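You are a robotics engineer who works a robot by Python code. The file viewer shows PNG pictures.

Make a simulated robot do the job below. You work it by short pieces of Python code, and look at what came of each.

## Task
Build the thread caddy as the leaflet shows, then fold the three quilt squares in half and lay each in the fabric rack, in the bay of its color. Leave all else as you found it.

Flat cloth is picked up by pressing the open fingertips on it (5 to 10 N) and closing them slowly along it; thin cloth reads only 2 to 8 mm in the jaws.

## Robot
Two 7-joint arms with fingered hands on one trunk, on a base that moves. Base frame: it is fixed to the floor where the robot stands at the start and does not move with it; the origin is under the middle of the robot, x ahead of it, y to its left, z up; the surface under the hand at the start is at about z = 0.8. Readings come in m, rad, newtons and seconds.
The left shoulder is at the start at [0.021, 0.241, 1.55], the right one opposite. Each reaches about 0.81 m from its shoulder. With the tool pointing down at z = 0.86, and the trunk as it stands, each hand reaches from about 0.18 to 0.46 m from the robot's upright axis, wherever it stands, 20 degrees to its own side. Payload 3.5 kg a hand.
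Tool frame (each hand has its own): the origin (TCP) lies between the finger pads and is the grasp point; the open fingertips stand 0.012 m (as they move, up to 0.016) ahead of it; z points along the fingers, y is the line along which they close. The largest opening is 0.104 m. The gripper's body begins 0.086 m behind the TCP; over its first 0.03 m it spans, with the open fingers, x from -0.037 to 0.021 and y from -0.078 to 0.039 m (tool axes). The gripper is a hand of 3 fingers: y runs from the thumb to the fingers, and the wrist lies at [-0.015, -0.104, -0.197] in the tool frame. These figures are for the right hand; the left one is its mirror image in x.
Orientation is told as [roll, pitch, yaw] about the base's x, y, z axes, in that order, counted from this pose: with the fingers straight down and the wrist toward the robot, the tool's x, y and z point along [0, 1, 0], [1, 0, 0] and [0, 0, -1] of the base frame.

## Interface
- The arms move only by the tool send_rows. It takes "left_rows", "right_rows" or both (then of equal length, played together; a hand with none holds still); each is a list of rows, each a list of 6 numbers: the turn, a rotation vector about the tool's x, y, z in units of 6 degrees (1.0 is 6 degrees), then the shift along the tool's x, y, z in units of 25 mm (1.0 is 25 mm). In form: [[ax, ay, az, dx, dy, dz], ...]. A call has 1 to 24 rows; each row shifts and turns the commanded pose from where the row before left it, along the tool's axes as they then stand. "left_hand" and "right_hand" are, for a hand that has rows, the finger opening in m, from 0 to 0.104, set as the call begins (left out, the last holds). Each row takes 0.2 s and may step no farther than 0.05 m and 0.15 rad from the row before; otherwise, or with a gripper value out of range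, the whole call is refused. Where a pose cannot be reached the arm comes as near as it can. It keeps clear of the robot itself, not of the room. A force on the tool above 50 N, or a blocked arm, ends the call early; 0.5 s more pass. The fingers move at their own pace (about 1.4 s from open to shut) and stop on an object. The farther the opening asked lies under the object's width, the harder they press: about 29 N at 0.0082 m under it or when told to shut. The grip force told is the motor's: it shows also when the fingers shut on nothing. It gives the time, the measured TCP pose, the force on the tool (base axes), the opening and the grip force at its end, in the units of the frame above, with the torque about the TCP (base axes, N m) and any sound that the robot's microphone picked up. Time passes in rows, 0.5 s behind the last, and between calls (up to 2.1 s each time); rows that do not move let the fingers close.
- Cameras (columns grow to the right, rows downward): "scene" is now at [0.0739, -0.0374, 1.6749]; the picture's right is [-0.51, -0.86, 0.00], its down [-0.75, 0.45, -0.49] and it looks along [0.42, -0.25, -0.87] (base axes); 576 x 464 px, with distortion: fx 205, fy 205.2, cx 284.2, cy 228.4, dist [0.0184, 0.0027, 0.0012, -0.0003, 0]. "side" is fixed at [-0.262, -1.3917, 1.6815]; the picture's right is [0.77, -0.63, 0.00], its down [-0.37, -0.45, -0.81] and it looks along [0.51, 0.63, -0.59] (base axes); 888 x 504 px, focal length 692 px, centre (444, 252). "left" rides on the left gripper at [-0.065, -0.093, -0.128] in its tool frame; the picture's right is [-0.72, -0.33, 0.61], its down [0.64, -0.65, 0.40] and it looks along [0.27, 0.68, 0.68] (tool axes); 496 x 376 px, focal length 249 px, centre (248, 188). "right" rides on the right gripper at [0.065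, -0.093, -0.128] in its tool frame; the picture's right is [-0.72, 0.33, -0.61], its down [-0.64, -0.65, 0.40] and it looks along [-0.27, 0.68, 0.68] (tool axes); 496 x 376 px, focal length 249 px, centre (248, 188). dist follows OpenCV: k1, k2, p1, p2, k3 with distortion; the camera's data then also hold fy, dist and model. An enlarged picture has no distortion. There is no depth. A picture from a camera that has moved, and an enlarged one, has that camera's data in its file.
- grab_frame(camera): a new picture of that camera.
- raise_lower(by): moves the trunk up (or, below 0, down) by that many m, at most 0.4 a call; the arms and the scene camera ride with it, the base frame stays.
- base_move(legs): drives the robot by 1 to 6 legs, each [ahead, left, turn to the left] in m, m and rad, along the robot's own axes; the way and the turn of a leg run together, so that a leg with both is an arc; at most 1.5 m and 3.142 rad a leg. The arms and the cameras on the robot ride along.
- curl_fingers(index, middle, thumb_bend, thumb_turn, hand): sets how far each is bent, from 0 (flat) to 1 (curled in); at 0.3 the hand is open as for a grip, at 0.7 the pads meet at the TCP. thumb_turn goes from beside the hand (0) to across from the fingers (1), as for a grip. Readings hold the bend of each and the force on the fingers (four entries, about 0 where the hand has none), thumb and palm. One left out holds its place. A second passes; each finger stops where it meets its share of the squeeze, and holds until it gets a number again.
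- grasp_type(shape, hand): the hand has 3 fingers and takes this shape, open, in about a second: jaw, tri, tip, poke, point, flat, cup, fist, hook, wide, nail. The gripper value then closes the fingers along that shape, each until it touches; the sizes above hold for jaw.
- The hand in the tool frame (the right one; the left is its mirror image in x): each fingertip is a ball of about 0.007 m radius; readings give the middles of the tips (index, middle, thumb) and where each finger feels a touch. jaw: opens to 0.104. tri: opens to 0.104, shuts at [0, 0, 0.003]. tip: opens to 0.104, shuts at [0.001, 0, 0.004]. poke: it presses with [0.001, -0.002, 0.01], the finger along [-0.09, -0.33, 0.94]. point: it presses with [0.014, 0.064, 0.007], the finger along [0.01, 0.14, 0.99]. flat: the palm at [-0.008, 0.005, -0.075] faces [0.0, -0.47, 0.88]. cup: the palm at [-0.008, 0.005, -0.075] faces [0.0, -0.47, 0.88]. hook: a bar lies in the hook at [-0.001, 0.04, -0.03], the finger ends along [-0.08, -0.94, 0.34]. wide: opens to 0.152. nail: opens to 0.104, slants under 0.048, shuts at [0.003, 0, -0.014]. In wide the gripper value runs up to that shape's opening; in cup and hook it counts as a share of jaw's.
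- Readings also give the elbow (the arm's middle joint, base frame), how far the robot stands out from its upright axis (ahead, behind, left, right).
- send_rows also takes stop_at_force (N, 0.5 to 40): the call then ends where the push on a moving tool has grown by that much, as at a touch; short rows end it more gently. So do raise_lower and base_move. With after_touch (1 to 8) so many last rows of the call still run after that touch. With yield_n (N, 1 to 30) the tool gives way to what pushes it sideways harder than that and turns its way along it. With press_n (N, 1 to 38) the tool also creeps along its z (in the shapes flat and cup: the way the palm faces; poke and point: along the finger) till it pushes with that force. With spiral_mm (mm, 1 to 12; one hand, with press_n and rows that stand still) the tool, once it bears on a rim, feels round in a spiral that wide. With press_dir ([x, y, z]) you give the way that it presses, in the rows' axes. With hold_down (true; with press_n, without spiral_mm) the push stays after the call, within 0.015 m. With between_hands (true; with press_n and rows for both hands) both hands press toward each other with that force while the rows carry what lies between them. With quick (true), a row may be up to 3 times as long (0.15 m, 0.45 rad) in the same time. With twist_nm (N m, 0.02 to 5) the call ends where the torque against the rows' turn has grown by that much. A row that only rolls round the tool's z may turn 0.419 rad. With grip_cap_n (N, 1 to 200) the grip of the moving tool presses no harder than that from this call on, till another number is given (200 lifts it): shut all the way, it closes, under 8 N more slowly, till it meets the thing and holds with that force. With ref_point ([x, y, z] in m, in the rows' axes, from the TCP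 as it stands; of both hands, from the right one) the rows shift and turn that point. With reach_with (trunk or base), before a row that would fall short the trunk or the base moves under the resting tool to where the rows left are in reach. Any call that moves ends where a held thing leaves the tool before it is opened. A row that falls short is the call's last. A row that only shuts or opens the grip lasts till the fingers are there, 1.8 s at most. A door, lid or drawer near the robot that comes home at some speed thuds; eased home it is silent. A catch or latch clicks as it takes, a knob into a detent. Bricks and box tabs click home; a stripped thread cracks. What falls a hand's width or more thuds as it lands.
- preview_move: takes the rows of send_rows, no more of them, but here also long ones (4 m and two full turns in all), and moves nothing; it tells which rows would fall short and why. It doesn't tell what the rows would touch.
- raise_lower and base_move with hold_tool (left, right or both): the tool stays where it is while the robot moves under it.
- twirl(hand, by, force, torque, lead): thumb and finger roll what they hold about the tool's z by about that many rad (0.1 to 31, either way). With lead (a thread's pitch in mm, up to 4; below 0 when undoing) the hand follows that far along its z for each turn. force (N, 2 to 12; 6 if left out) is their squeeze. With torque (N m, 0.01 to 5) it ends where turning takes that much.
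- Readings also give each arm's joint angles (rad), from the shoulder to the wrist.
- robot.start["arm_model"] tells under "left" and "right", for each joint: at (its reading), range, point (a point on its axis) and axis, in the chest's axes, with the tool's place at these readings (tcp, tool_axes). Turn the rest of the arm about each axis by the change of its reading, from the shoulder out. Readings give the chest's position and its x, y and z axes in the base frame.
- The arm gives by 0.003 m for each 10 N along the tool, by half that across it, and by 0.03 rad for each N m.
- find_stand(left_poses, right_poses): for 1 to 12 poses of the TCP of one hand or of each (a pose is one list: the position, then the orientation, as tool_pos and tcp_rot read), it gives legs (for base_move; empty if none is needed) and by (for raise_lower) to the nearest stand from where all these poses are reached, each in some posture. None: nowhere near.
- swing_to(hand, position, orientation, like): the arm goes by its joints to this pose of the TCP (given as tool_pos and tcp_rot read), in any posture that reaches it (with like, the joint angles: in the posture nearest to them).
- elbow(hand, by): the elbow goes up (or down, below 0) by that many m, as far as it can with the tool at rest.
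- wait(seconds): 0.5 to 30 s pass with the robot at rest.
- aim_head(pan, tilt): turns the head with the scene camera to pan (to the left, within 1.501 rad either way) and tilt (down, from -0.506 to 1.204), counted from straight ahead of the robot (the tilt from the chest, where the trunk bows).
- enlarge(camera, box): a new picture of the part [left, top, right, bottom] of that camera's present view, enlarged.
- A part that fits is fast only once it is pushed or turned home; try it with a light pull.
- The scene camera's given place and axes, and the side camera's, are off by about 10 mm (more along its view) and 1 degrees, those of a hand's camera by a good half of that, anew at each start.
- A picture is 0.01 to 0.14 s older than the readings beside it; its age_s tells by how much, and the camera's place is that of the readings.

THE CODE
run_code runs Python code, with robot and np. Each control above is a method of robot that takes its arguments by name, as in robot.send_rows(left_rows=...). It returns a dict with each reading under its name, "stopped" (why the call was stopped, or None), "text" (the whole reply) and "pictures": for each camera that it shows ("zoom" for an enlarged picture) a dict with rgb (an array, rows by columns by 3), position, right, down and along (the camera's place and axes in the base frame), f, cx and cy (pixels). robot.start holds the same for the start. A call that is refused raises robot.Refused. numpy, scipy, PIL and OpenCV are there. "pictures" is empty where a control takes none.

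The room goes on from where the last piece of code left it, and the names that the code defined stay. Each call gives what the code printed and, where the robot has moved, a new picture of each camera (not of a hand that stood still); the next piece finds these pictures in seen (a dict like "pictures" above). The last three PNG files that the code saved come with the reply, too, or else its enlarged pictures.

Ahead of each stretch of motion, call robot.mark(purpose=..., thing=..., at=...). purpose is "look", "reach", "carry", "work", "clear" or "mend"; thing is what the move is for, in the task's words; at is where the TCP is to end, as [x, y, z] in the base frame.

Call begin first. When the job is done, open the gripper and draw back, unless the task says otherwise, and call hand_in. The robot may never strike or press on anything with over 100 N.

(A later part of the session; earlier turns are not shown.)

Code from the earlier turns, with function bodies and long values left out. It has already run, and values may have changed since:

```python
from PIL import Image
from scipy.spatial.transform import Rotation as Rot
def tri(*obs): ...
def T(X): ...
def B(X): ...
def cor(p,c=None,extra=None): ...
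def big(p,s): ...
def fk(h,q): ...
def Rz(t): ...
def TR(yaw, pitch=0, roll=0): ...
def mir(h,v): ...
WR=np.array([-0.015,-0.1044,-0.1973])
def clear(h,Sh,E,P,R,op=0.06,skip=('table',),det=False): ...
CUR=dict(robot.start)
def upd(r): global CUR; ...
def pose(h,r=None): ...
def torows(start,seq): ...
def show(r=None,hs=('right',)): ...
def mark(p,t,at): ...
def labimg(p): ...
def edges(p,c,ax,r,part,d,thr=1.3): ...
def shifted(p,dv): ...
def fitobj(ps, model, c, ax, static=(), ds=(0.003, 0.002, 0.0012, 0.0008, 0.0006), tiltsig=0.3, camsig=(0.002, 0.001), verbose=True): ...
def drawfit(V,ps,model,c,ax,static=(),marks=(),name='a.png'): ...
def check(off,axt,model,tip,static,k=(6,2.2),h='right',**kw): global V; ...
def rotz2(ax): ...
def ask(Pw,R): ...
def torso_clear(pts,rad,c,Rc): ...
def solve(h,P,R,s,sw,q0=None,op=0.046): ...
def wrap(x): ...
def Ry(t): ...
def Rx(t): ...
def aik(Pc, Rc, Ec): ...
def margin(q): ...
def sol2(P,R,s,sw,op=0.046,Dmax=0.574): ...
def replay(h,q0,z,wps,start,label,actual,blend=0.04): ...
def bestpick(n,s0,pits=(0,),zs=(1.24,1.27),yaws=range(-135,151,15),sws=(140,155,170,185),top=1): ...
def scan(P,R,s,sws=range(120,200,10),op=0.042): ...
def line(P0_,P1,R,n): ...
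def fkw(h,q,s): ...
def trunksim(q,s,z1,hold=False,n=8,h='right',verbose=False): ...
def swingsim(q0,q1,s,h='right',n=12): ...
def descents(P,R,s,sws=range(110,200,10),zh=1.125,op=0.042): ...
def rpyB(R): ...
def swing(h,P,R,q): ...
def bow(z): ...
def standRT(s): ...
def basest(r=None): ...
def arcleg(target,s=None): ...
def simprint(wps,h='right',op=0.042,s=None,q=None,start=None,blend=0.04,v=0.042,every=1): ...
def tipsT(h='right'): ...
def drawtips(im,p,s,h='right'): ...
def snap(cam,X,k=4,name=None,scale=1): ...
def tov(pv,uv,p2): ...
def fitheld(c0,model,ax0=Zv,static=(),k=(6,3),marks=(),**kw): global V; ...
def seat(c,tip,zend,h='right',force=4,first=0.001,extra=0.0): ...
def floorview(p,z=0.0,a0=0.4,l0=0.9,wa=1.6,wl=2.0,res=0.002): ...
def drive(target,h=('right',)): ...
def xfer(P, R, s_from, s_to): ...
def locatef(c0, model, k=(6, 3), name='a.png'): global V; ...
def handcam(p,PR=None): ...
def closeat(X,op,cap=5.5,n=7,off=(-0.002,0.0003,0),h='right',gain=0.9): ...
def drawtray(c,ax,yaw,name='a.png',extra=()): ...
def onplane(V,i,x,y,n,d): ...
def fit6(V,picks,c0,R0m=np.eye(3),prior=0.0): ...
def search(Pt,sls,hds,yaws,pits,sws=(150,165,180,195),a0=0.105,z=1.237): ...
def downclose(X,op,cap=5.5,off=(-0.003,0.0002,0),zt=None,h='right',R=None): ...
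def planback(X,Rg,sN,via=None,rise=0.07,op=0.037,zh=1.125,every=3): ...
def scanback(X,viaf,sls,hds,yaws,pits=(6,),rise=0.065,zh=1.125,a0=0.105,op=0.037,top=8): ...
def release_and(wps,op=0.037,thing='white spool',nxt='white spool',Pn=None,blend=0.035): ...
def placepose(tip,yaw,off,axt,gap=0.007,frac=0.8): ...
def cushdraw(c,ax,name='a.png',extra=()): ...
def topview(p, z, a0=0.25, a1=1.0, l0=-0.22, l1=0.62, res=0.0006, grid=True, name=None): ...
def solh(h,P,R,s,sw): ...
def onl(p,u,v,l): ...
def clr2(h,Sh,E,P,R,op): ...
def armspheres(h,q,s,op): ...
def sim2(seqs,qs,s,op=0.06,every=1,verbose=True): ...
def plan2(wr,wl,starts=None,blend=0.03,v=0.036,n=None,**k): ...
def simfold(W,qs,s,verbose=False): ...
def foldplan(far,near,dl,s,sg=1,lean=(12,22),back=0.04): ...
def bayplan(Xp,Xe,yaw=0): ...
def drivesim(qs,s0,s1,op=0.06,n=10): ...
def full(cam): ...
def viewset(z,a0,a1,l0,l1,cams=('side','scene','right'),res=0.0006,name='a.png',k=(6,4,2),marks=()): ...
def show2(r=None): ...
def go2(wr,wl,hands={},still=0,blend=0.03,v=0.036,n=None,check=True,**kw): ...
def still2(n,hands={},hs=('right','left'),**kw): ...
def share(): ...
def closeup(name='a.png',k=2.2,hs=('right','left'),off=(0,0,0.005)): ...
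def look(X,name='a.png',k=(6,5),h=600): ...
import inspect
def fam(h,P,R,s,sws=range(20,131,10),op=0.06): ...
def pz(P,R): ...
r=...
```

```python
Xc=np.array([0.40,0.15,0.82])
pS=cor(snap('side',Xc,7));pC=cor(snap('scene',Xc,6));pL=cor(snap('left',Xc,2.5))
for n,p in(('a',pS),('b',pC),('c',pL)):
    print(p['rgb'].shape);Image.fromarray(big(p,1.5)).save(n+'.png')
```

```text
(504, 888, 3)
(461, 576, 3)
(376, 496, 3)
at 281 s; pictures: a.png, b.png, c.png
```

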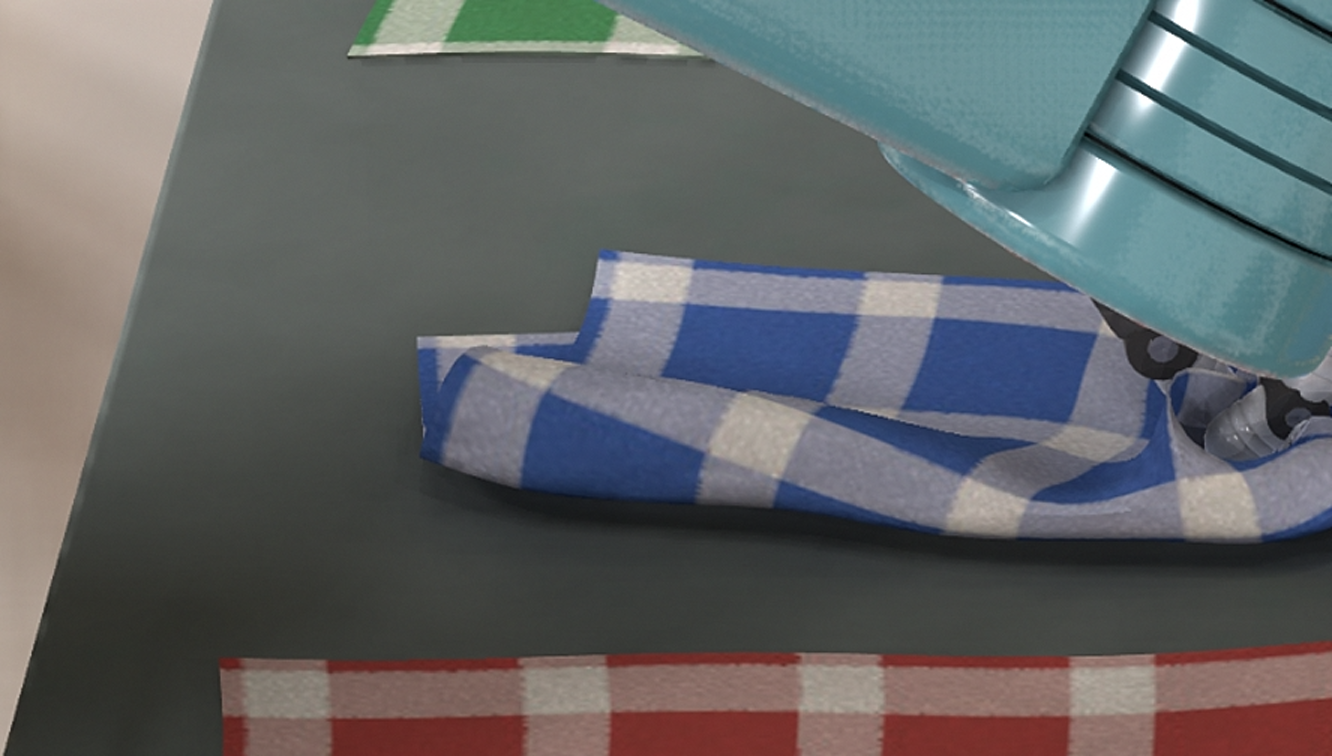

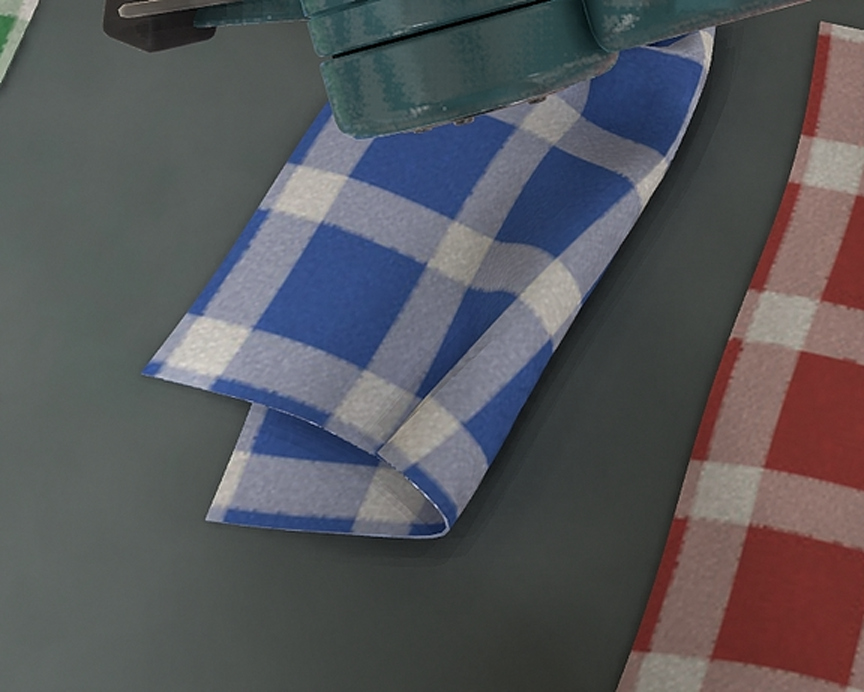

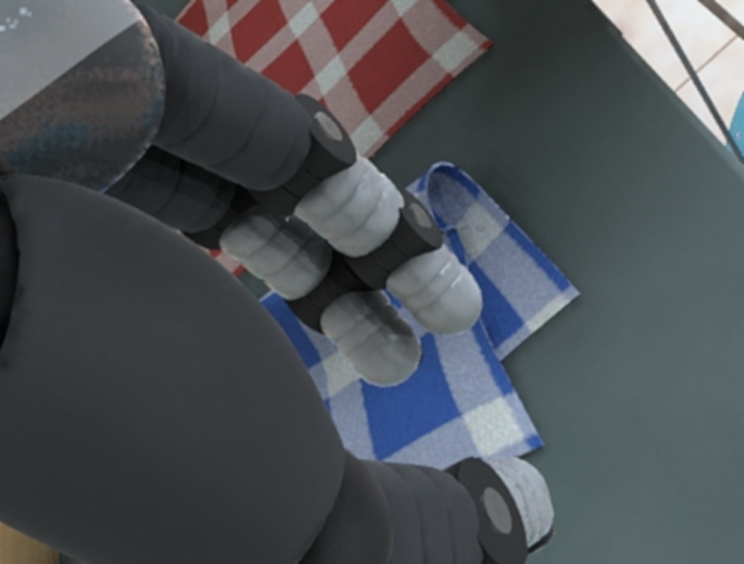

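```python
print(WR)
from scipy.optimize import minimize
def HR(h,side,rho,lean=0,th=0):
    # hand pinching a fold that runs along a (turned by th); side=+1: wrist on +l; rho: wrist slanted toward the robot; lean>0: wrist leans to +l
    R=TR(-90*side)
    return Rz(np.radians(th))@Rot.from_rotvec([-np.radians(lean),0,0]).as_matrix()@Rot.from_rotvec([0,-np.radians(rho),0]).as_matrix()@R
def reachD(h,P,R,s):
    c,Rc=standRT(s);Sh=c+Rc@np.array([0.02,0.2405 if h=='left' else -0.2405,0]);return np.linalg.norm(P+R@mir(h,WR)-Sh)
print(HR('left',1,30)@mir('left',WR),HR('right',-1,30,10)@WR)
for far in('right',):
  near='left'
  for d in(-1,1):
    for th in(-15,0,15):
      for rn,rf in((20,20),(25,25),(30,30),(20,35),(35,35)):
        u=np.array([np.cos(np.radians(th)),np.sin(np.radians(th)),0]);nv=d*np.array([-u[1],u[0],0])
        # near fold corner so that both near corners clear the front wall by 0.012
        a0=0.66+max(0,0.125*nv[0]);F0=np.array([a0,0,0.83]);Pn=F0+0.028*u-0.015*nv;Pf=F0+0.20*u-0.015*nv
        poses=[('left',Pn,HR('left',1,rn,0,th)),('right',Pf,HR('right',-1,rf,0,th)),('left',Pn-0.12*nv+[0,0,0.10],HR('left',1,rn,0,th)),('right',Pf-0.12*nv+[0,0,0.10],HR('right',-1,rf,0,th))]
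        f=lambda x:max(reachD(h,P,R,(0.108,x[0],x[1]*100,1.235)) for h,P,R in poses)
        o=minimize(f,[0,0.2],method='Nelder-Mead');print(d,th,rn,rf,'D %.3f'%o.fun,'l %.3f hd %.1f'%(o.x[0],o.x[1]*100))
```

```text
[-0.015  -0.1044 -0.1973]
[-0.0857  0.1044  0.1784] [-0.0857 -0.0718  0.1938]
-1 -15 20 20 D 0.624 l 0.000 hd 16.7
-1 -15 25 25 D 0.612 l 0.000 hd 16.9
-1 -15 30 30 D 0.600 l 0.000 hd 17.0
-1 -15 20 35 D 0.608 l 0.001 hd 12.5
-1 -15 35 35 D 0.589 l 0.000 hd 17.1
-1 0 20 20 D 0.613 l 0.046 hd 18.2
-1 0 25 25 D 0.601 l 0.000 hd 21.6
-1 0 30 30 D 0.589 l 0.000 hd 21.4
-1 0 20 35 D 0.597 l 0.000 hd 16.9
-1 0 35 35 D 0.578 l 0.000 hd 21.3
-1 15 20 20 D 0.641 l 0.001 hd 27.5
-1 15 25 25 D 0.628 l 0.001 hd 27.2
-1 15 30 30 D 0.617 l 0.000 hd 27.0
-1 15 20 35 D 0.622 l 0.000 hd 22.4
-1 15 35 35 D 0.606 l 0.000 hd 26.7
1 -15 20 20 D 0.633 l 0.000 hd 11.5
1 -15 25 25 D 0.620 l 0.000 hd 11.7
1 -15 30 30 D 0.608 l -0.002 hd 11.9
1 -15 20 35 D 0.615 l -0.031 hd 8.8
1 -15 35 35 D 0.598 l 0.001 hd 11.9
1 0 20 20 D 0.620 l 0.000 hd 17.0
1 0 25 25 D 0.607 l 0.000 hd 17.0
1 0 30 30 D 0.595 l 0.000 hd 17.0
1 0 20 35 D 0.595 l -0.081 hd 18.8
1 0 35 35 D 0.584 l 0.000 hd 17.1
1 15 20 20 D 0.635 l -0.087 hd 27.2
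1 15 25 25 D 0.628 l 0.000 hd 19.5
1 15 30 30 D 0.610 l -0.097 hd 27.9
1 15 20 35 D 0.622 l 0.000 hd 14.8
1 15 35 35 D 0.607 l -0.000 hd 18.9
at 281 s; pictures: none, as the robot has not moved
```

```python
def bestst(poses,a=0.108,z=1.235,ls=np.arange(-0.3,0.3,0.005),hs=np.arange(-40,50,0.5)):
    L,H=np.meshgrid(ls,np.radians(hs));th=bow(z);f=0.35*np.sin(th)+0.02*np.cos(th);D=0
    for h,P,R in poses:
        y=0.2405 if h=='left' else -0.2405;Wp=P+R@mir(h,WR)
        D=np.maximum(D,np.sqrt((a+f*np.cos(H)-y*np.sin(H)-Wp[0])**2+(L+f*np.sin(H)+y*np.cos(H)-Wp[1])**2+(z-0.002-Wp[2])**2))
    i=np.unravel_index(D.argmin(),D.shape);return round(D[i],3),round(L[i],3),round(np.degrees(H[i]),1)
for d in(-1,1):
    for th in(-10,0,10):
      for rn,rf,yw in((0,0,0),(20,20,0),(30,30,0),(20,40,0),(35,35,0),(20,20,20),(25,25,15),(30,30,10)):
        u=np.array([np.cos(np.radians(th)),np.sin(np.radians(th)),0]);nv=d*np.array([-u[1],u[0],0])
        a0=0.66+max(0,0.125*nv[0]);F0=np.array([a0,0,0.83]);Pn=F0+0.028*u-0.015*nv;Pf=F0+0.20*u-0.015*nv
        Rn=Rz(np.radians(yw))@HR('left',1,rn,0,th);Rf=Rz(-np.radians(yw))@HR('right',-1,rf,0,th)
        poses=[('left',Pn,Rn),('right',Pf,Rf),('left',Pn-0.12*nv+[0,0,0.10],Rn),('right',Pf-0.12*nv+[0,0,0.10],Rf)]
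        print(d,th,rn,rf,yw,bestst(poses),bestst(poses[:2]))
```

```text
-1 -10 0 0 0 (np.float64(0.681), np.float64(0.03), np.float64(16.0)) (np.float64(0.67), np.float64(-0.01), np.float64(15.5))
-1 -10 20 20 0 (np.float64(0.62), np.float64(0.05), np.float64(15.0)) (np.float64(0.61), np.float64(-0.01), np.float64(16.0))
-1 -10 30 30 0 (np.float64(0.595), np.float64(0.05), np.float64(15.0)) (np.float64(0.586), np.float64(-0.005), np.float64(16.0))
-1 -10 20 40 0 (np.float64(0.598), np.float64(0.065), np.float64(8.0)) (np.float64(0.589), np.float64(-0.005), np.float64(10.5))
-1 -10 35 35 0 (np.float64(0.584), np.float64(0.055), np.float64(14.5)) (np.float64(0.576), np.float64(-0.01), np.float64(16.5))
-1 -10 20 20 20 (np.float64(0.598), np.float64(0.035), np.float64(17.5)) (np.float64(0.586), np.float64(-0.005), np.float64(17.0))
-1 -10 25 25 15 (np.float64(0.591), np.float64(0.045), np.float64(16.5)) (np.float64(0.58), np.float64(-0.005), np.float64(17.0))
-1 -10 30 30 10 (np.float64(0.585), np.float64(0.035), np.float64(17.0)) (np.float64(0.574), np.float64(0.01), np.float64(16.0))
-1 0 0 0 0 (np.float64(0.675), np.float64(0.04), np.float64(19.0)) (np.float64(0.672), np.float64(0.005), np.float64(20.5))
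-1 0 20 20 0 (np.float64(0.613), np.float64(0.05), np.float64(18.0)) (np.float64(0.611), np.float64(-0.005), np.float64(21.0))
-1 0 30 30 0 (np.float64(0.588), np.float64(0.025), np.float64(19.5)) (np.float64(0.586), np.float64(-0.015), np.float64(21.5))
-1 0 20 40 0 (np.float64(0.59), np.float64(0.04), np.float64(12.5)) (np.float64(0.589), np.float64(0.015), np.float64(14.0))
-1 0 35 35 0 (np.float64(0.577), np.float64(0.03), np.float64(19.0)) (np.float64(0.576), np.float64(-0.015), np.float64(21.5))
-1 0 20 20 20 (np.float64(0.592), np.float64(0.06), np.float64(17.0)) (np.float64(0.587), np.float64(-0.005), np.float64(21.0))
-1 0 25 25 15 (np.float64(0.585), np.float64(0.035), np.float64(19.0)) (np.float64(0.581), np.float64(-0.005), np.float64(21.0))
-1 0 30 30 10 (np.float64(0.578), np.float64(0.055), np.float64(17.0)) (np.float64(0.575), np.float64(-0.005), np.float64(21.0))
-1 10 0 0 0 (np.float64(0.692), np.float64(0.01), np.float64(25.5)) (np.float64(0.692), np.float64(0.01), np.float64(25.5))
-1 10 20 20 0 (np.float64(0.632), np.float64(0.015), np.float64(24.5)) (np.float64(0.632), np.float64(0.015), np.float64(24.5))
-1 10 30 30 0 (np.float64(0.607), np.float64(0.0), np.float64(25.0)) (np.float64(0.607), np.float64(0.0), np.float64(25.0))
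-1 10 20 40 0 (np.float64(0.608), np.float64(0.01), np.float64(18.5)) (np.float64(0.608), np.float64(0.01), np.float64(18.5))
-1 10 35 35 0 (np.float64(0.596), np.float64(-0.01), np.float64(25.5)) (np.float64(0.596), np.float64(-0.01), np.float64(25.5))
-1 10 20 20 20 (np.float64(0.608), np.float64(-0.015), np.float64(25.0)) (np.float64(0.608), np.float64(-0.015), np.float64(25.0))
-1 10 25 25 15 (np.float64(0.601), np.float64(0.0), np.float64(24.0)) (np.float64(0.601), np.float64(0.0), np.float64(24.0))
-1 10 30 30 10 (np.float64(0.596), np.float64(-0.005), np.float64(24.5)) (np.float64(0.596), np.float64(-0.005), np.float64(24.5))
1 -10 0 0 0 (np.float64(0.686), np.float64(-0.05), np.float64(16.0)) (np.float64(0.686), np.float64(-0.05), np.float64(16.0))
1 -10 20 20 0 (np.float64(0.625), np.float64(-0.05), np.float64(16.5)) (np.float64(0.625), np.float64(-0.05), np.float64(16.5))
1 -10 30 30 0 (np.float64(0.601), np.float64(-0.035), np.float64(16.0)) (np.float64(0.601), np.float64(-0.035), np.float64(16.0))
1 -10 20 40 0 (np.float64(0.604), np.float64(-0.035), np.float64(10.5)) (np.float64(0.604), np.float64(-0.035), np.float64(10.5))
1 -10 35 35 0 (np.float64(0.59), np.float64(-0.03), np.float64(16.0)) (np.float64(0.59), np.float64(-0.03), np.float64(16.0))
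1 -10 20 20 20 (np.float64(0.601), np.float64(-0.035), np.float64(17.0)) (np.float64(0.601), np.float64(-0.035), np.float64(17.0))
1 -10 25 25 15 (np.float64(0.595), np.float64(-0.035), np.float64(17.0)) (np.float64(0.595), np.float64(-0.035), np.float64(17.0))
1 -10 30 30 10 (np.float64(0.589), np.float64(-0.045), np.float64(17.5)) (np.float64(0.589), np.float64(-0.045), np.float64(17.5))
1 0 0 0 0 (np.float64(0.675), np.float64(-0.08), np.float64(23.0)) (np.float64(0.672), np.float64(-0.025), np.float64(20.5))
1 0 20 20 0 (np.float64(0.613), np.float64(-0.07), np.float64(22.5)) (np.float64(0.611), np.float64(-0.035), np.float64(21.0))
1 0 30 30 0 (np.float64(0.587), np.float64(-0.065), np.float64(22.5)) (np.float64(0.586), np.float64(-0.045), np.float64(21.5))
1 0 20 40 0 (np.float64(0.591), np.float64(-0.08), np.float64(17.5)) (np.float64(0.589), np.float64(-0.015), np.float64(14.0))
1 0 35 35 0 (np.float64(0.577), np.float64(-0.065), np.float64(22.5)) (np.float64(0.576), np.float64(-0.045), np.float64(21.5))
1 0 20 20 20 (np.float64(0.591), np.float64(-0.1), np.float64(25.0)) (np.float64(0.587), np.float64(-0.035), np.float64(21.0))
1 0 25 25 15 (np.float64(0.584), np.float64(-0.085), np.float64(24.0)) (np.float64(0.581), np.float64(-0.035), np.float64(21.0))
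1 0 30 30 10 (np.float64(0.577), np.float64(-0.085), np.float64(24.0)) (np.float64(0.575), np.float64(-0.035), np.float64(21.0))
1 10 0 0 0 (np.float64(0.689), np.float64(-0.065), np.float64(25.0)) (np.float64(0.676), np.float64(-0.02), np.float64(25.5))
1 10 20 20 0 (np.float64(0.628), np.float64(-0.085), np.float64(26.0)) (np.float64(0.616), np.float64(-0.04), np.float64(26.0))
1 10 30 30 0 (np.float64(0.602), np.float64(-0.09), np.float64(26.5)) (np.float64(0.592), np.float64(-0.045), np.float64(26.0))
1 10 20 40 0 (np.float64(0.605), np.float64(-0.085), np.float64(20.0)) (np.float64(0.593), np.float64(-0.035), np.float64(19.5))
1 10 35 35 0 (np.float64(0.591), np.float64(-0.09), np.float64(26.5)) (np.float64(0.582), np.float64(-0.04), np.float64(25.5))
1 10 20 20 20 (np.float64(0.607), np.float64(-0.105), np.float64(26.5)) (np.float64(0.593), np.float64(-0.03), np.float64(24.0))
1 10 25 25 15 (np.float64(0.6), np.float64(-0.125), np.float64(28.5)) (np.float64(0.587), np.float64(-0.03), np.float64(24.0))
1 10 30 30 10 (np.float64(0.593), np.float64(-0.1), np.float64(26.5)) (np.float64(0.581), np.float64(-0.035), np.float64(24.5))
at 281 s; pictures: none, as the robot has not moved
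```

```python
for n,a,b in(('crease end',(472,347),(380,453)),('sq1',(520,368),(420,437)),('sq2',(760,433),(551,297)),('sq2 crease near',(738,392),(520,297)),('sq2 crease far',(822,405),(556,257)),('sq3 crease near',(965,480),(634,186)),('top corner',(600,250),(142,374)),('low corner',(417,337),(207,519)),('C end',(424,455),(445,535))):
    X,e=tri((pS,a[0]/1.5,a[1]/1.5),(pC,b[0]/1.5,b[1]/1.5));print(n,T(X).round(3) if False else X.round(3),np.round(e,4))
```

```text
crease end [ 0.38  -0.088  0.832] [0.002 0.002]
sq1 [ 0.383 -0.101  0.831] [0.0002 0.0002]
sq2 [ 0.413 -0.152  0.826] [0.0001 0.0001]
sq2 crease near [ 0.414 -0.143  0.832] [0.0002 0.0002]
sq2 crease far [ 0.425 -0.158  0.83 ] [0.0013 0.0013]
sq3 crease near [ 0.443 -0.19   0.82 ] [0.0003 0.0003]
top corner [ 0.446 -0.023  0.803] [0.0001 0.0001]
low corner [ 0.392 -0.031  0.803] [0.0001 0.0001]
C end [ 0.357 -0.099  0.816] [0.0003 0.0003]
at 281 s; pictures: none, as the robot has not moved
```

```python
mark('mend','folded blue quilt square',pose('right')[0])
r=upd(robot.send_rows(right_rows=[[0.]*6]*3,right_hand=0.018,press_n=5));show(r,('right',));share()
look(np.array([0.45,0.14,0.81]),'a.png',k=(5.5,4.5))
```

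```text
t 283.0 stopped None stand [ 0.1261 -0.0278 44.8268  1.235 ]
right P [0.5286 0.1461 0.8114] ypr [ 0.  -0.3  0. ] F [0.8 0.2 0.1] op 0.0184 grip 10.8 
   q [0.932, 0.492, -1.447, 1.813, 0.309, -1.812, 2.039] E [ 0.5424 -0.1193  1.046 ] sw 69 D 0.404 clr (np.float64(0.07268471148727214), 'rf')
   fingers [0.1, 0.0, 0.1, 0.1, 0.0, 0.0] [[0.0056, 0.0086, 0.002], [-0.0091, 0.0148, 0.0003], [0.0008, -0.0046, 0.0005]]
{'left_mean force': [0.05, 0.11, -0.04], 'right_mean force': [0.14, 0.13, 3.71], "right joints allow a turn about the tool's z of": [1.047, -1.745]}
right F tool [ 0.2  0.8 -0.1] M tool [0.015 0.038 0.01 ] centre of pressure x,y [ 0.4017 -0.1621]
left F tool [ 0.2  0.1 -0. ] M tool [-0.032 -0.026  0.   ] centre of pressure x,y [-42.7579  53.4611]
at 283 s; pictures: scene, right, side, a.png
```

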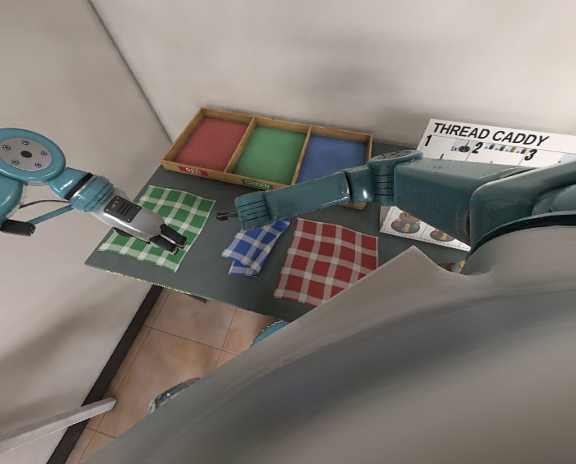

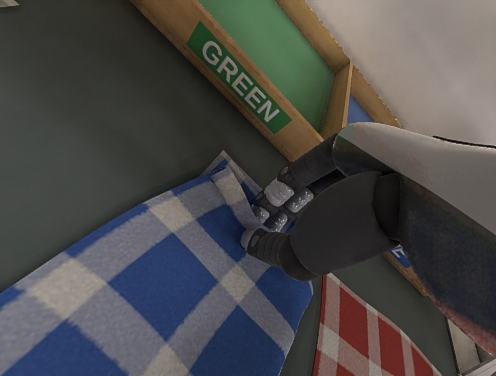

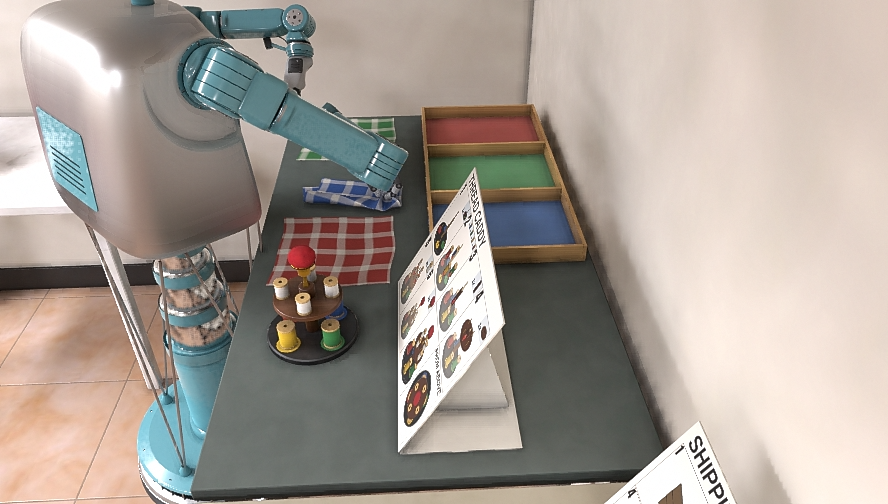

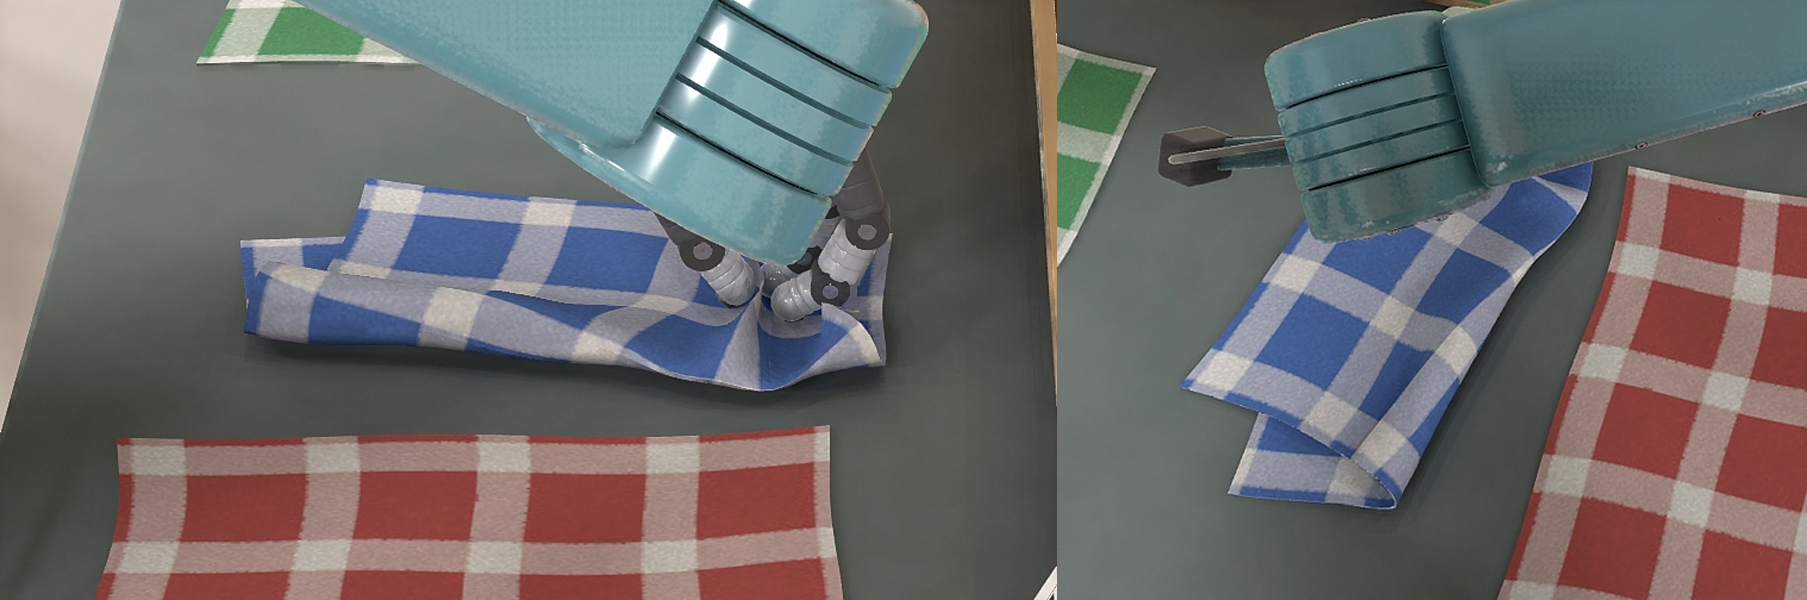

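```python
r=upd(robot.send_rows(right_rows=[[0.]*6]*5,right_hand=0.04,press_n=6));show(r,('right',));share()
look(np.array([0.45,0.14,0.81]),'a.png',k=(5.5,4.5))
```

```text
t 285.3 stopped None stand [ 0.126  -0.028  44.8259  1.2352]
right P [0.5318 0.1467 0.8131] ypr [-0.  -0.7 -0. ] F [ 2.4 -0.2  6.7] op 0.0266 grip 1.7 
   q [0.934, 0.492, -1.447, 1.812, 0.305, -1.813, 2.039] E [ 0.5412 -0.1195  1.0507] sw 69 D 0.404 clr (np.float64(0.06579445693387723), 'rf')
   fingers [0.0, 0.0, 0.1, 0.1, 0.0, 0.1] [[0.0058, 0.0181, 0.003], [-0.0099, 0.0193, 0.0029], [0.0011, -0.0153, 0.0013]]
{'left_mean force': [0.01, 0.05, -0.07], 'right_mean force': [0.55, -0.35, 4.77], "right joints allow a turn about the tool's z of": [1.047, -1.745]}
right F tool [-0.2  2.5 -6.7] M tool [-0.115 -0.039 -0.051] centre of pressure x,y [-0.0059  0.0173]
left F tool [-0.5  0.3 -0.1] M tool [ 0.03 -0.01 -0.01] centre of pressure x,y [-0.104  -0.3038]
at 285 s; pictures: scene, right, side, a.png
```

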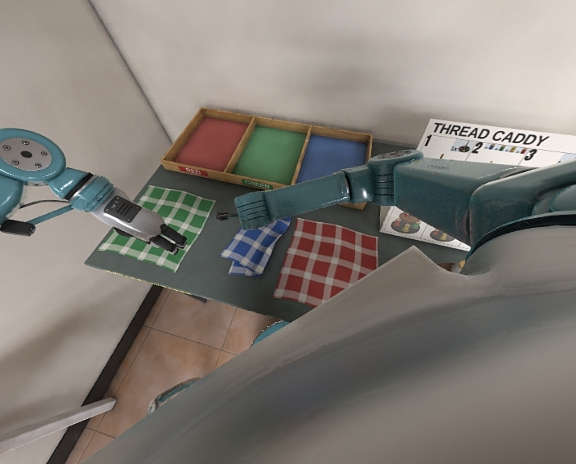

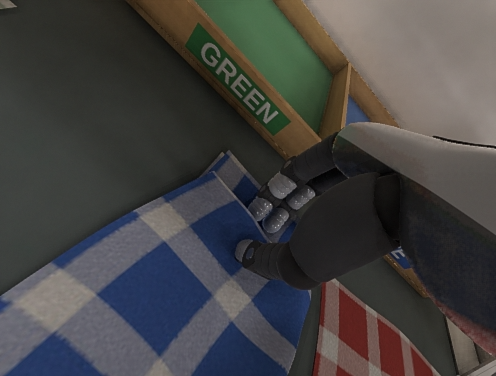

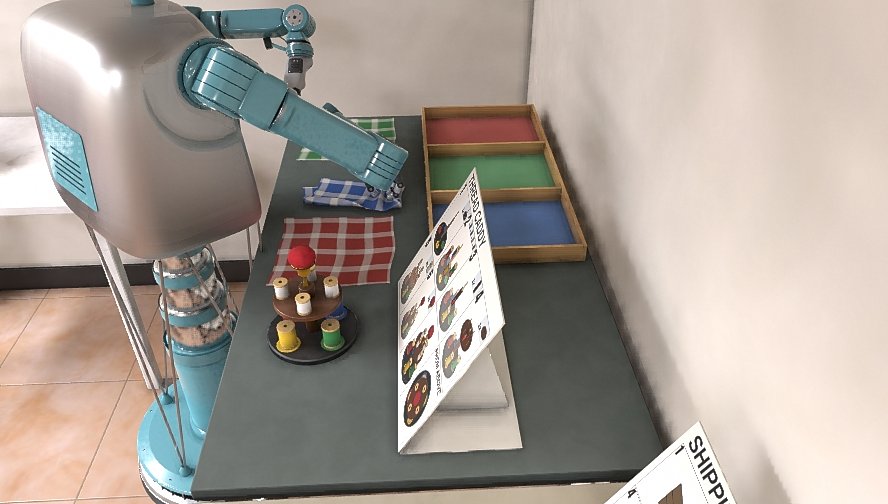

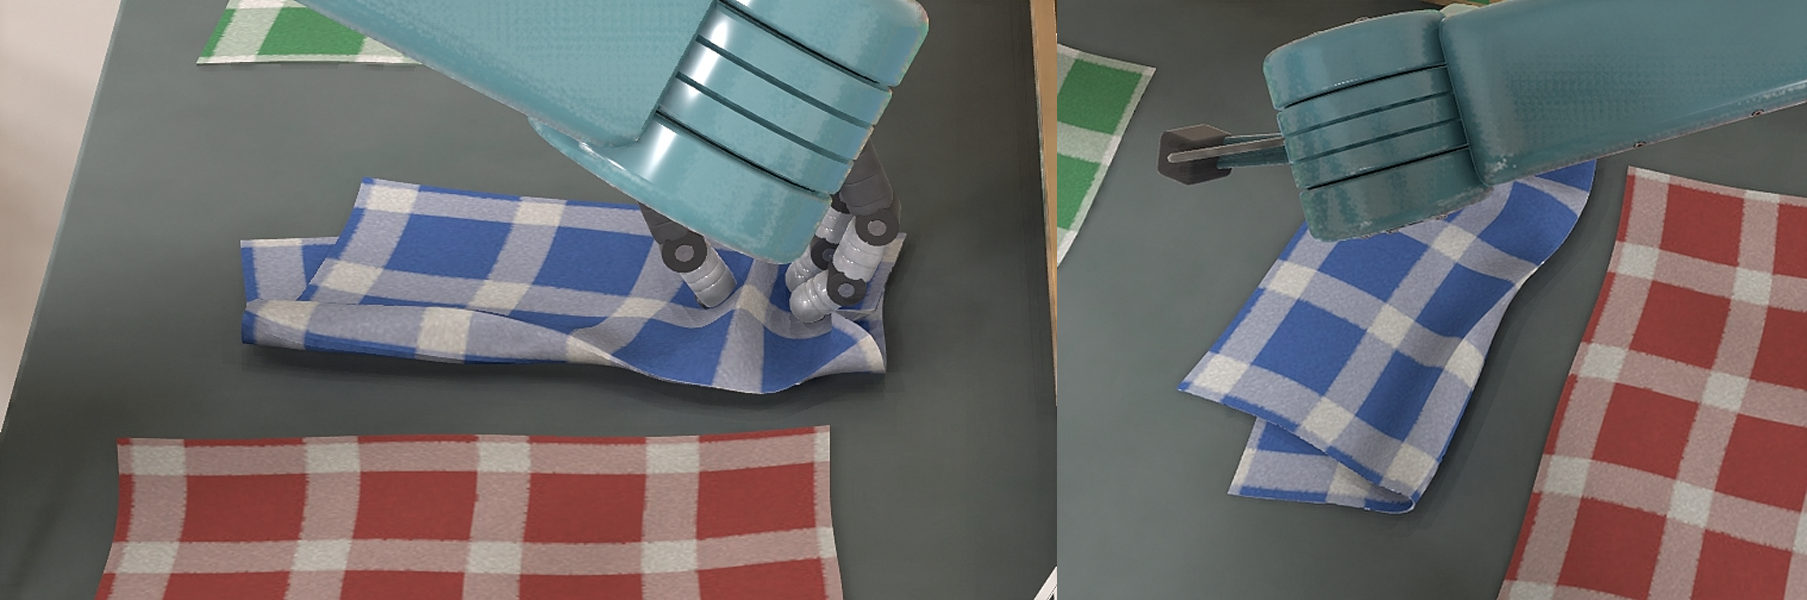

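```python
look(np.array([0.45,0.14,0.81]),'a.png',k=(5.5,4.5))
viewset(0.805,0.30,0.62,0.05,0.26,cams=('side','scene','right'),name='b.png',k=(6,4,2),res=0.00055)
```

```text
at 285 s; pictures: a.png, b.png
```

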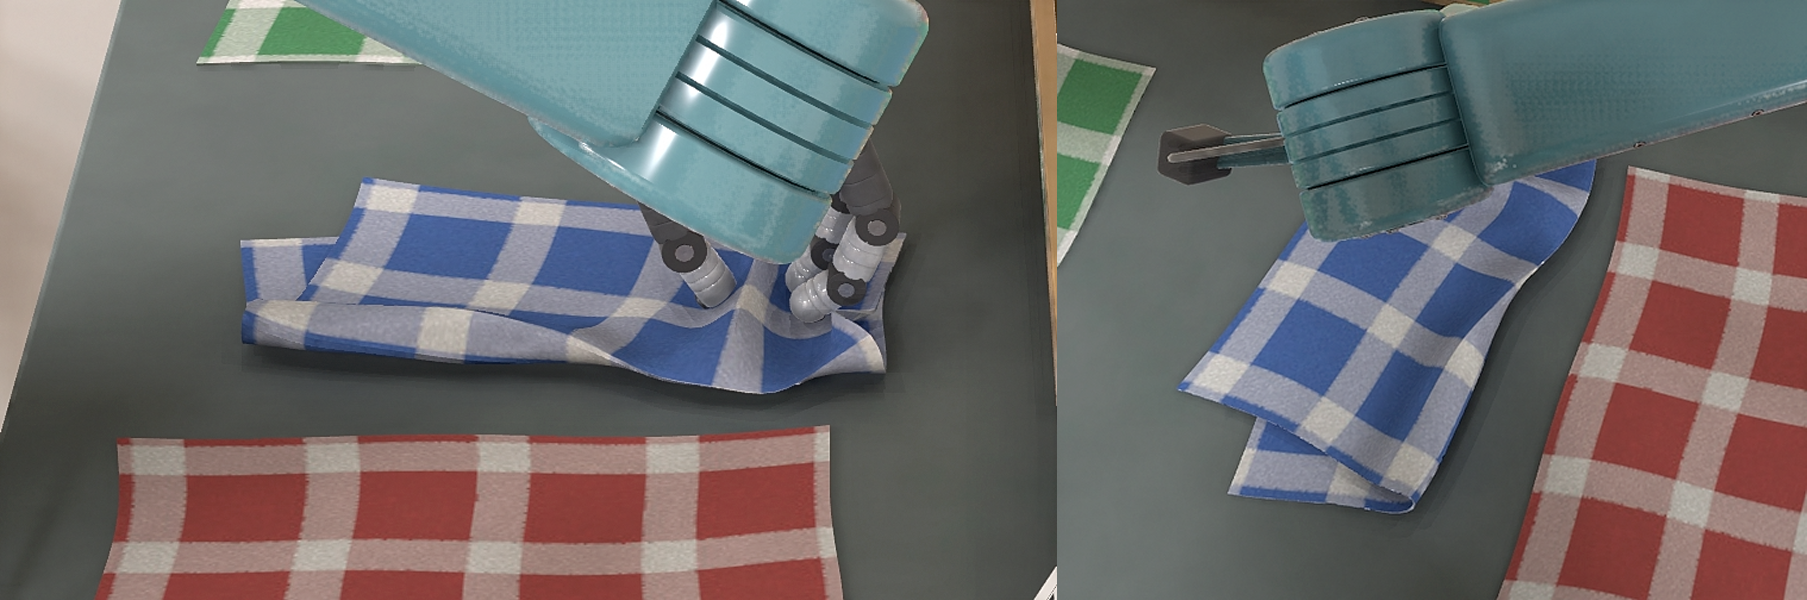

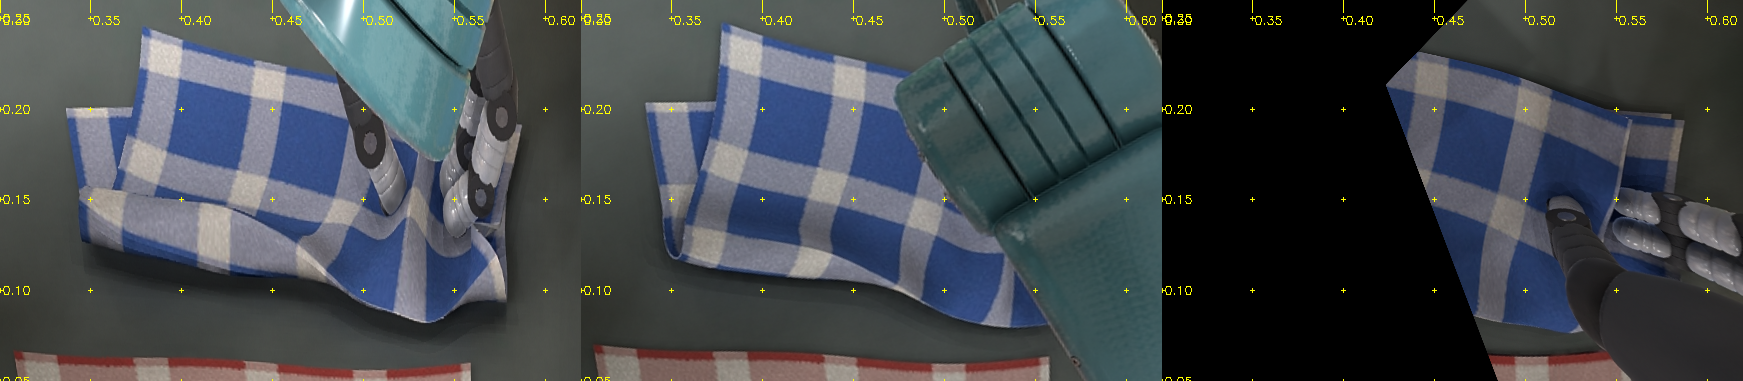

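```python
P,R=pose('right')
wr=[(P+[-0.008,0.062,0],Rz(np.radians(9))@R)]
seqs=plan2(wr,[],v=0.009)
qs,w=sim2(seqs,{h:CUR[h+'_joint angles'] for h in('right','left')},basest(),0.04,every=3);print(w)
assert w['arms']>0.02 and w['margin']>0.08
mark('mend','folded blue quilt square',wr[-1][0])
r=upd(robot.send_rows(right_rows=torows(pose('right'),seqs['right']),right_hand=0.058,press_n=4));show(r,('right',));share()
look(np.array([0.45,0.18,0.81]),'a.png',k=(5,4))
viewset(0.805,0.30,0.62,0.05,0.35,cams=('side','scene','right'),name='b.png',k=(6,4,2),res=0.00055)
```

```text
r [0.531 0.151 0.813] [ 1. -1.  0.] [ 0.9  0.5 -1.4  1.8  0.3 -1.8  2. ] sw68 e0.000 0.060 rf tor0.15 | arms 0.079
r [0.528 0.175 0.813] [ 4. -1.  0.] [ 1.   0.4 -1.5  1.7  0.3 -1.8  2. ] sw68 e0.000 0.062 rf tor0.14 | arms 0.065
r [0.525 0.2   0.813] [ 8. -1.  0.] [ 1.   0.4 -1.5  1.7  0.3 -1.7  1.9] sw68 e0.000 0.064 rf tor0.14 | arms 0.054
r [0.524 0.209 0.813] [ 9. -1.  0.] [ 1.   0.4 -1.5  1.6  0.3 -1.7  1.9] sw68 e0.000 0.065 rf tor0.14 | arms 0.051
{'err': 0.0, 'clr': 0.06, 'torso': 0.137, 'arms': 0.051, 'margin': 0.203, 'q6': 1.688, 'D': 0.44}
t 287.7 stopped None stand [ 0.1262 -0.0281 44.8268  1.2351]
right P [0.5221 0.2081 0.8131] ypr [ 8.9 -0.2  0.1] F [ 1.3 -1.1  3. ] op 0.0396 grip 1.1 
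   q [0.991, 0.356, -1.454, 1.639, 0.311, -1.698, 1.887] E [ 0.5319 -0.0773  1.0491] sw 68 D 0.439 clr (np.float64(0.06668340993993833), 'rf')
   fingers [0.1, 0.0, 0.0, 0.0, 0.0, 0.0] [[0.0055, 0.0258, 0.0041], [-0.0109, 0.0294, 0.0035], [-0.001, -0.0226, 0.0018]]
{"right joints allow a turn about the tool's z of": [1.745, -1.571]}
right F tool [-1.3  1.1 -3. ] M tool [ 0.031 -0.027 -0.03 ] centre of pressure x,y [-0.009  -0.0104]
left F tool [-0.2  0.   0.9] M tool [-0.012  0.034  0.   ] centre of pressure x,y [-0.0379 -0.013 ]
at 288 s; pictures: scene, right, side, a.png, b.png
```

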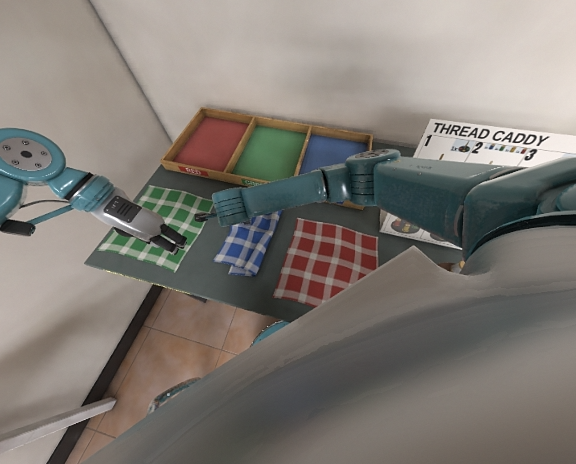

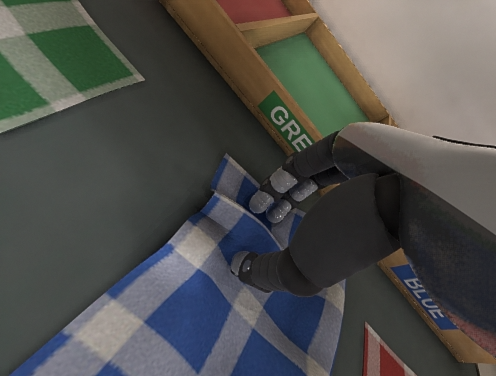

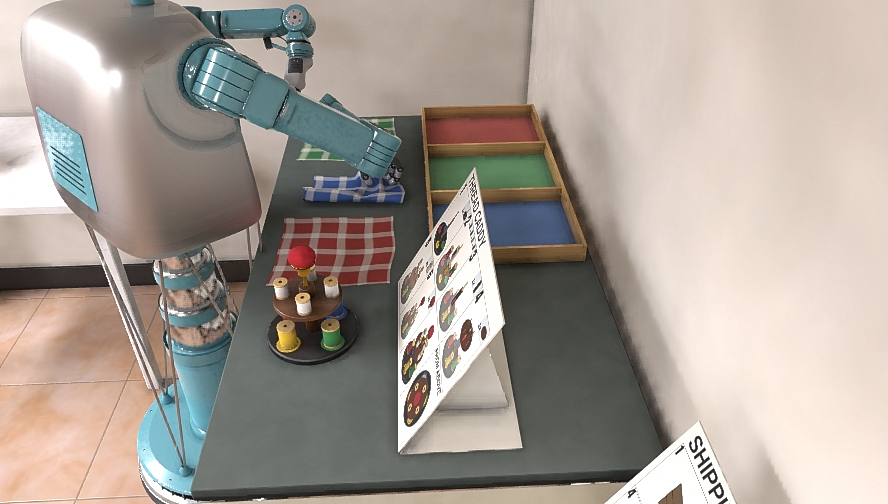

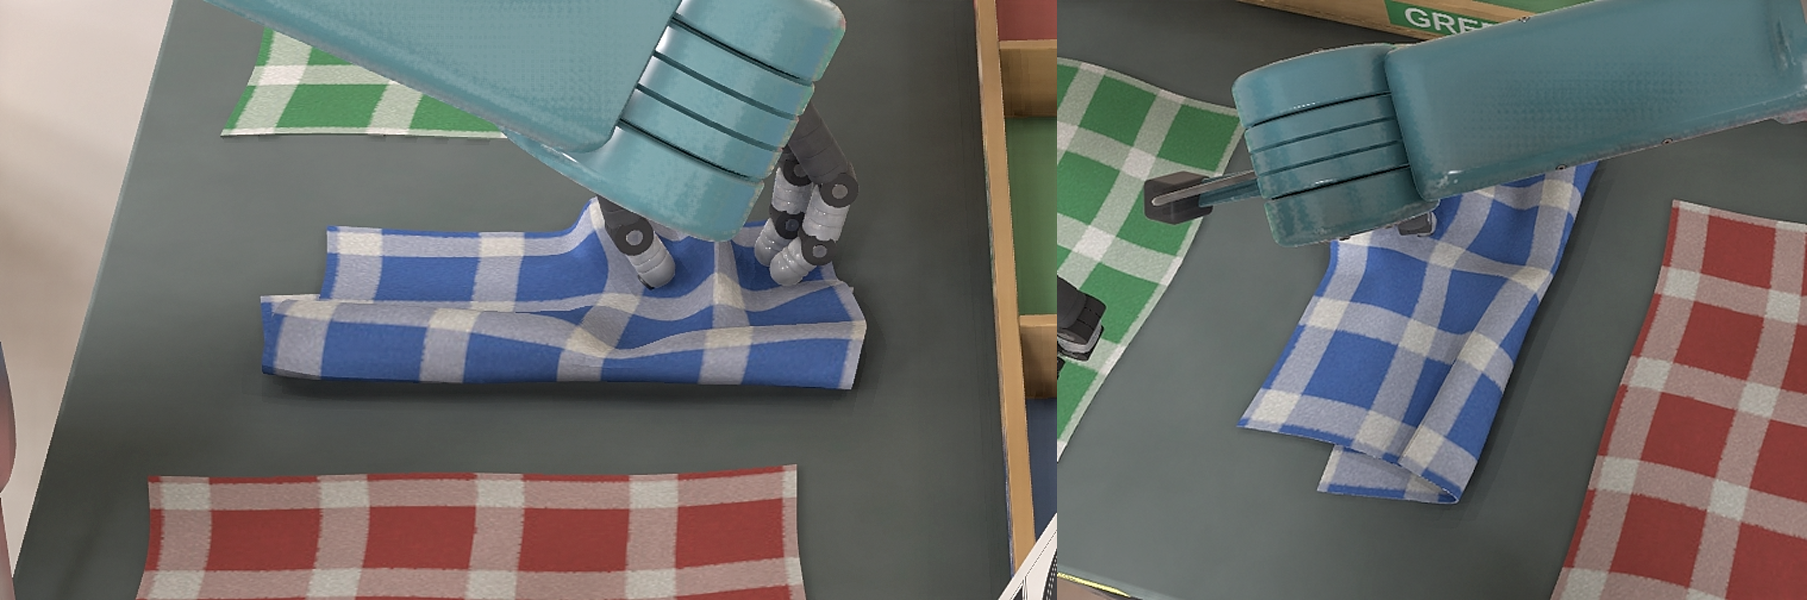

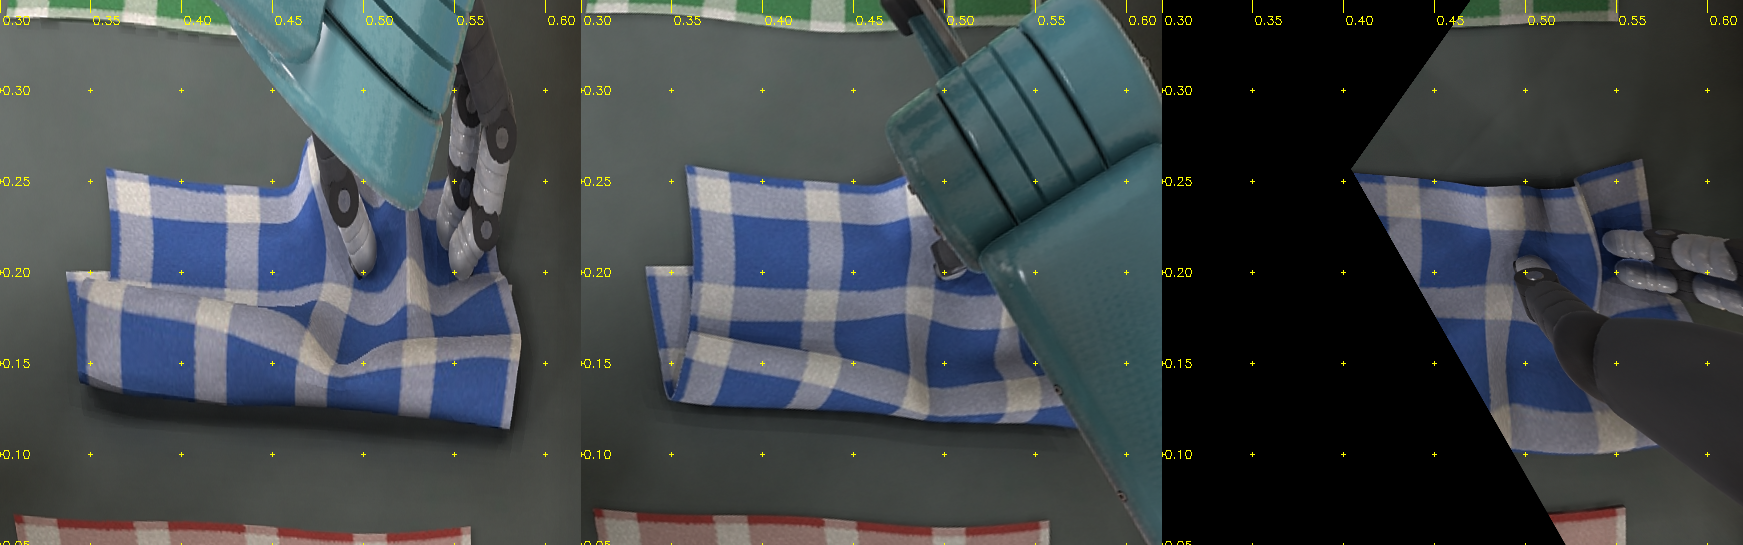

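```python
def layposes(lf,d,rho,yw,lean_r,lean_l,an=0.686,sep=0.17,sweep=0.125):
    # lf: l of the fold when laid; returns hanging and laid poses
    out={}
    for h,side,a,le,y in(('left',1,an,lean_l,yw),('right',-1,an+sep,lean_r,-yw)):
        R=lambda k:Rz(np.radians(y))@HR(h,side,rho,le[k])
        out[h]=[(np.array([a,lf-d*(0.015+sweep),0.93]),R(0)),(np.array([a,lf-d*0.015,0.835]),R(1))]
    return out
for rho,yw in((30,10),(35,5),(35,10),(40,0)):
    for lr,ll in(((10,15),(0,5)),((15,15),(5,10))):
        o=layposes(0.075,1,rho,yw,lr,ll);poses=[(h,P,R) for h in o for P,R in o[h]];b=bestst(poses);s_=(0.108,b[1],b[2],1.235)
        cl=[]
        for h,P,R in poses:
            c,Rc=standRT(s_);Sh=c+Rc@np.array([0.02,0.2405 if h=='left' else -0.2405,0]);Wp=P+R@mir(h,WR);cl.append('%.3f %s'%clear(h,Sh,(Sh+Wp)/2,P,R,0.03))
        print(rho,yw,lr,ll,[float(x) for x in b],cl)
```

```text
30 10 (10, 15) (0, 5) [0.583, -0.015, 26.0] ['0.074 leaf', '0.005 r1', '0.044 leaf', '-0.001 r1']
30 10 (15, 15) (5, 10) [0.58, 0.0, 25.5] ['0.076 leaf', '0.002 r1', '0.051 leaf', '-0.001 r1']
35 5 (10, 15) (0, 5) [0.574, -0.01, 25.0] ['0.076 leaf', '0.004 r1', '0.031 leaf', '-0.004 r1']
35 5 (15, 15) (5, 10) [0.572, 0.02, 23.0] ['0.078 leaf', '0.001 r1', '0.039 leaf', '-0.004 r1']
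35 10 (10, 15) (0, 5) [0.572, -0.02, 27.0] ['0.073 leaf', '0.005 r1', '0.036 leaf', '-0.004 r1']
35 10 (15, 15) (5, 10) [0.569, 0.005, 25.0] ['0.075 leaf', '0.002 r1', '0.050 leaf', '-0.004 r1']
40 0 (10, 15) (0, 5) [0.567, 0.015, 22.5] ['0.078 leaf', '0.002 r1', '0.015 leaf', '-0.005 r1']
40 0 (15, 15) (5, 10) [0.567, 0.035, 21.0] ['0.080 leaf', '-0.001 r1', '0.029 leaf', '-0.005 r1']
at 288 s; pictures: none, as the robot has not moved
```

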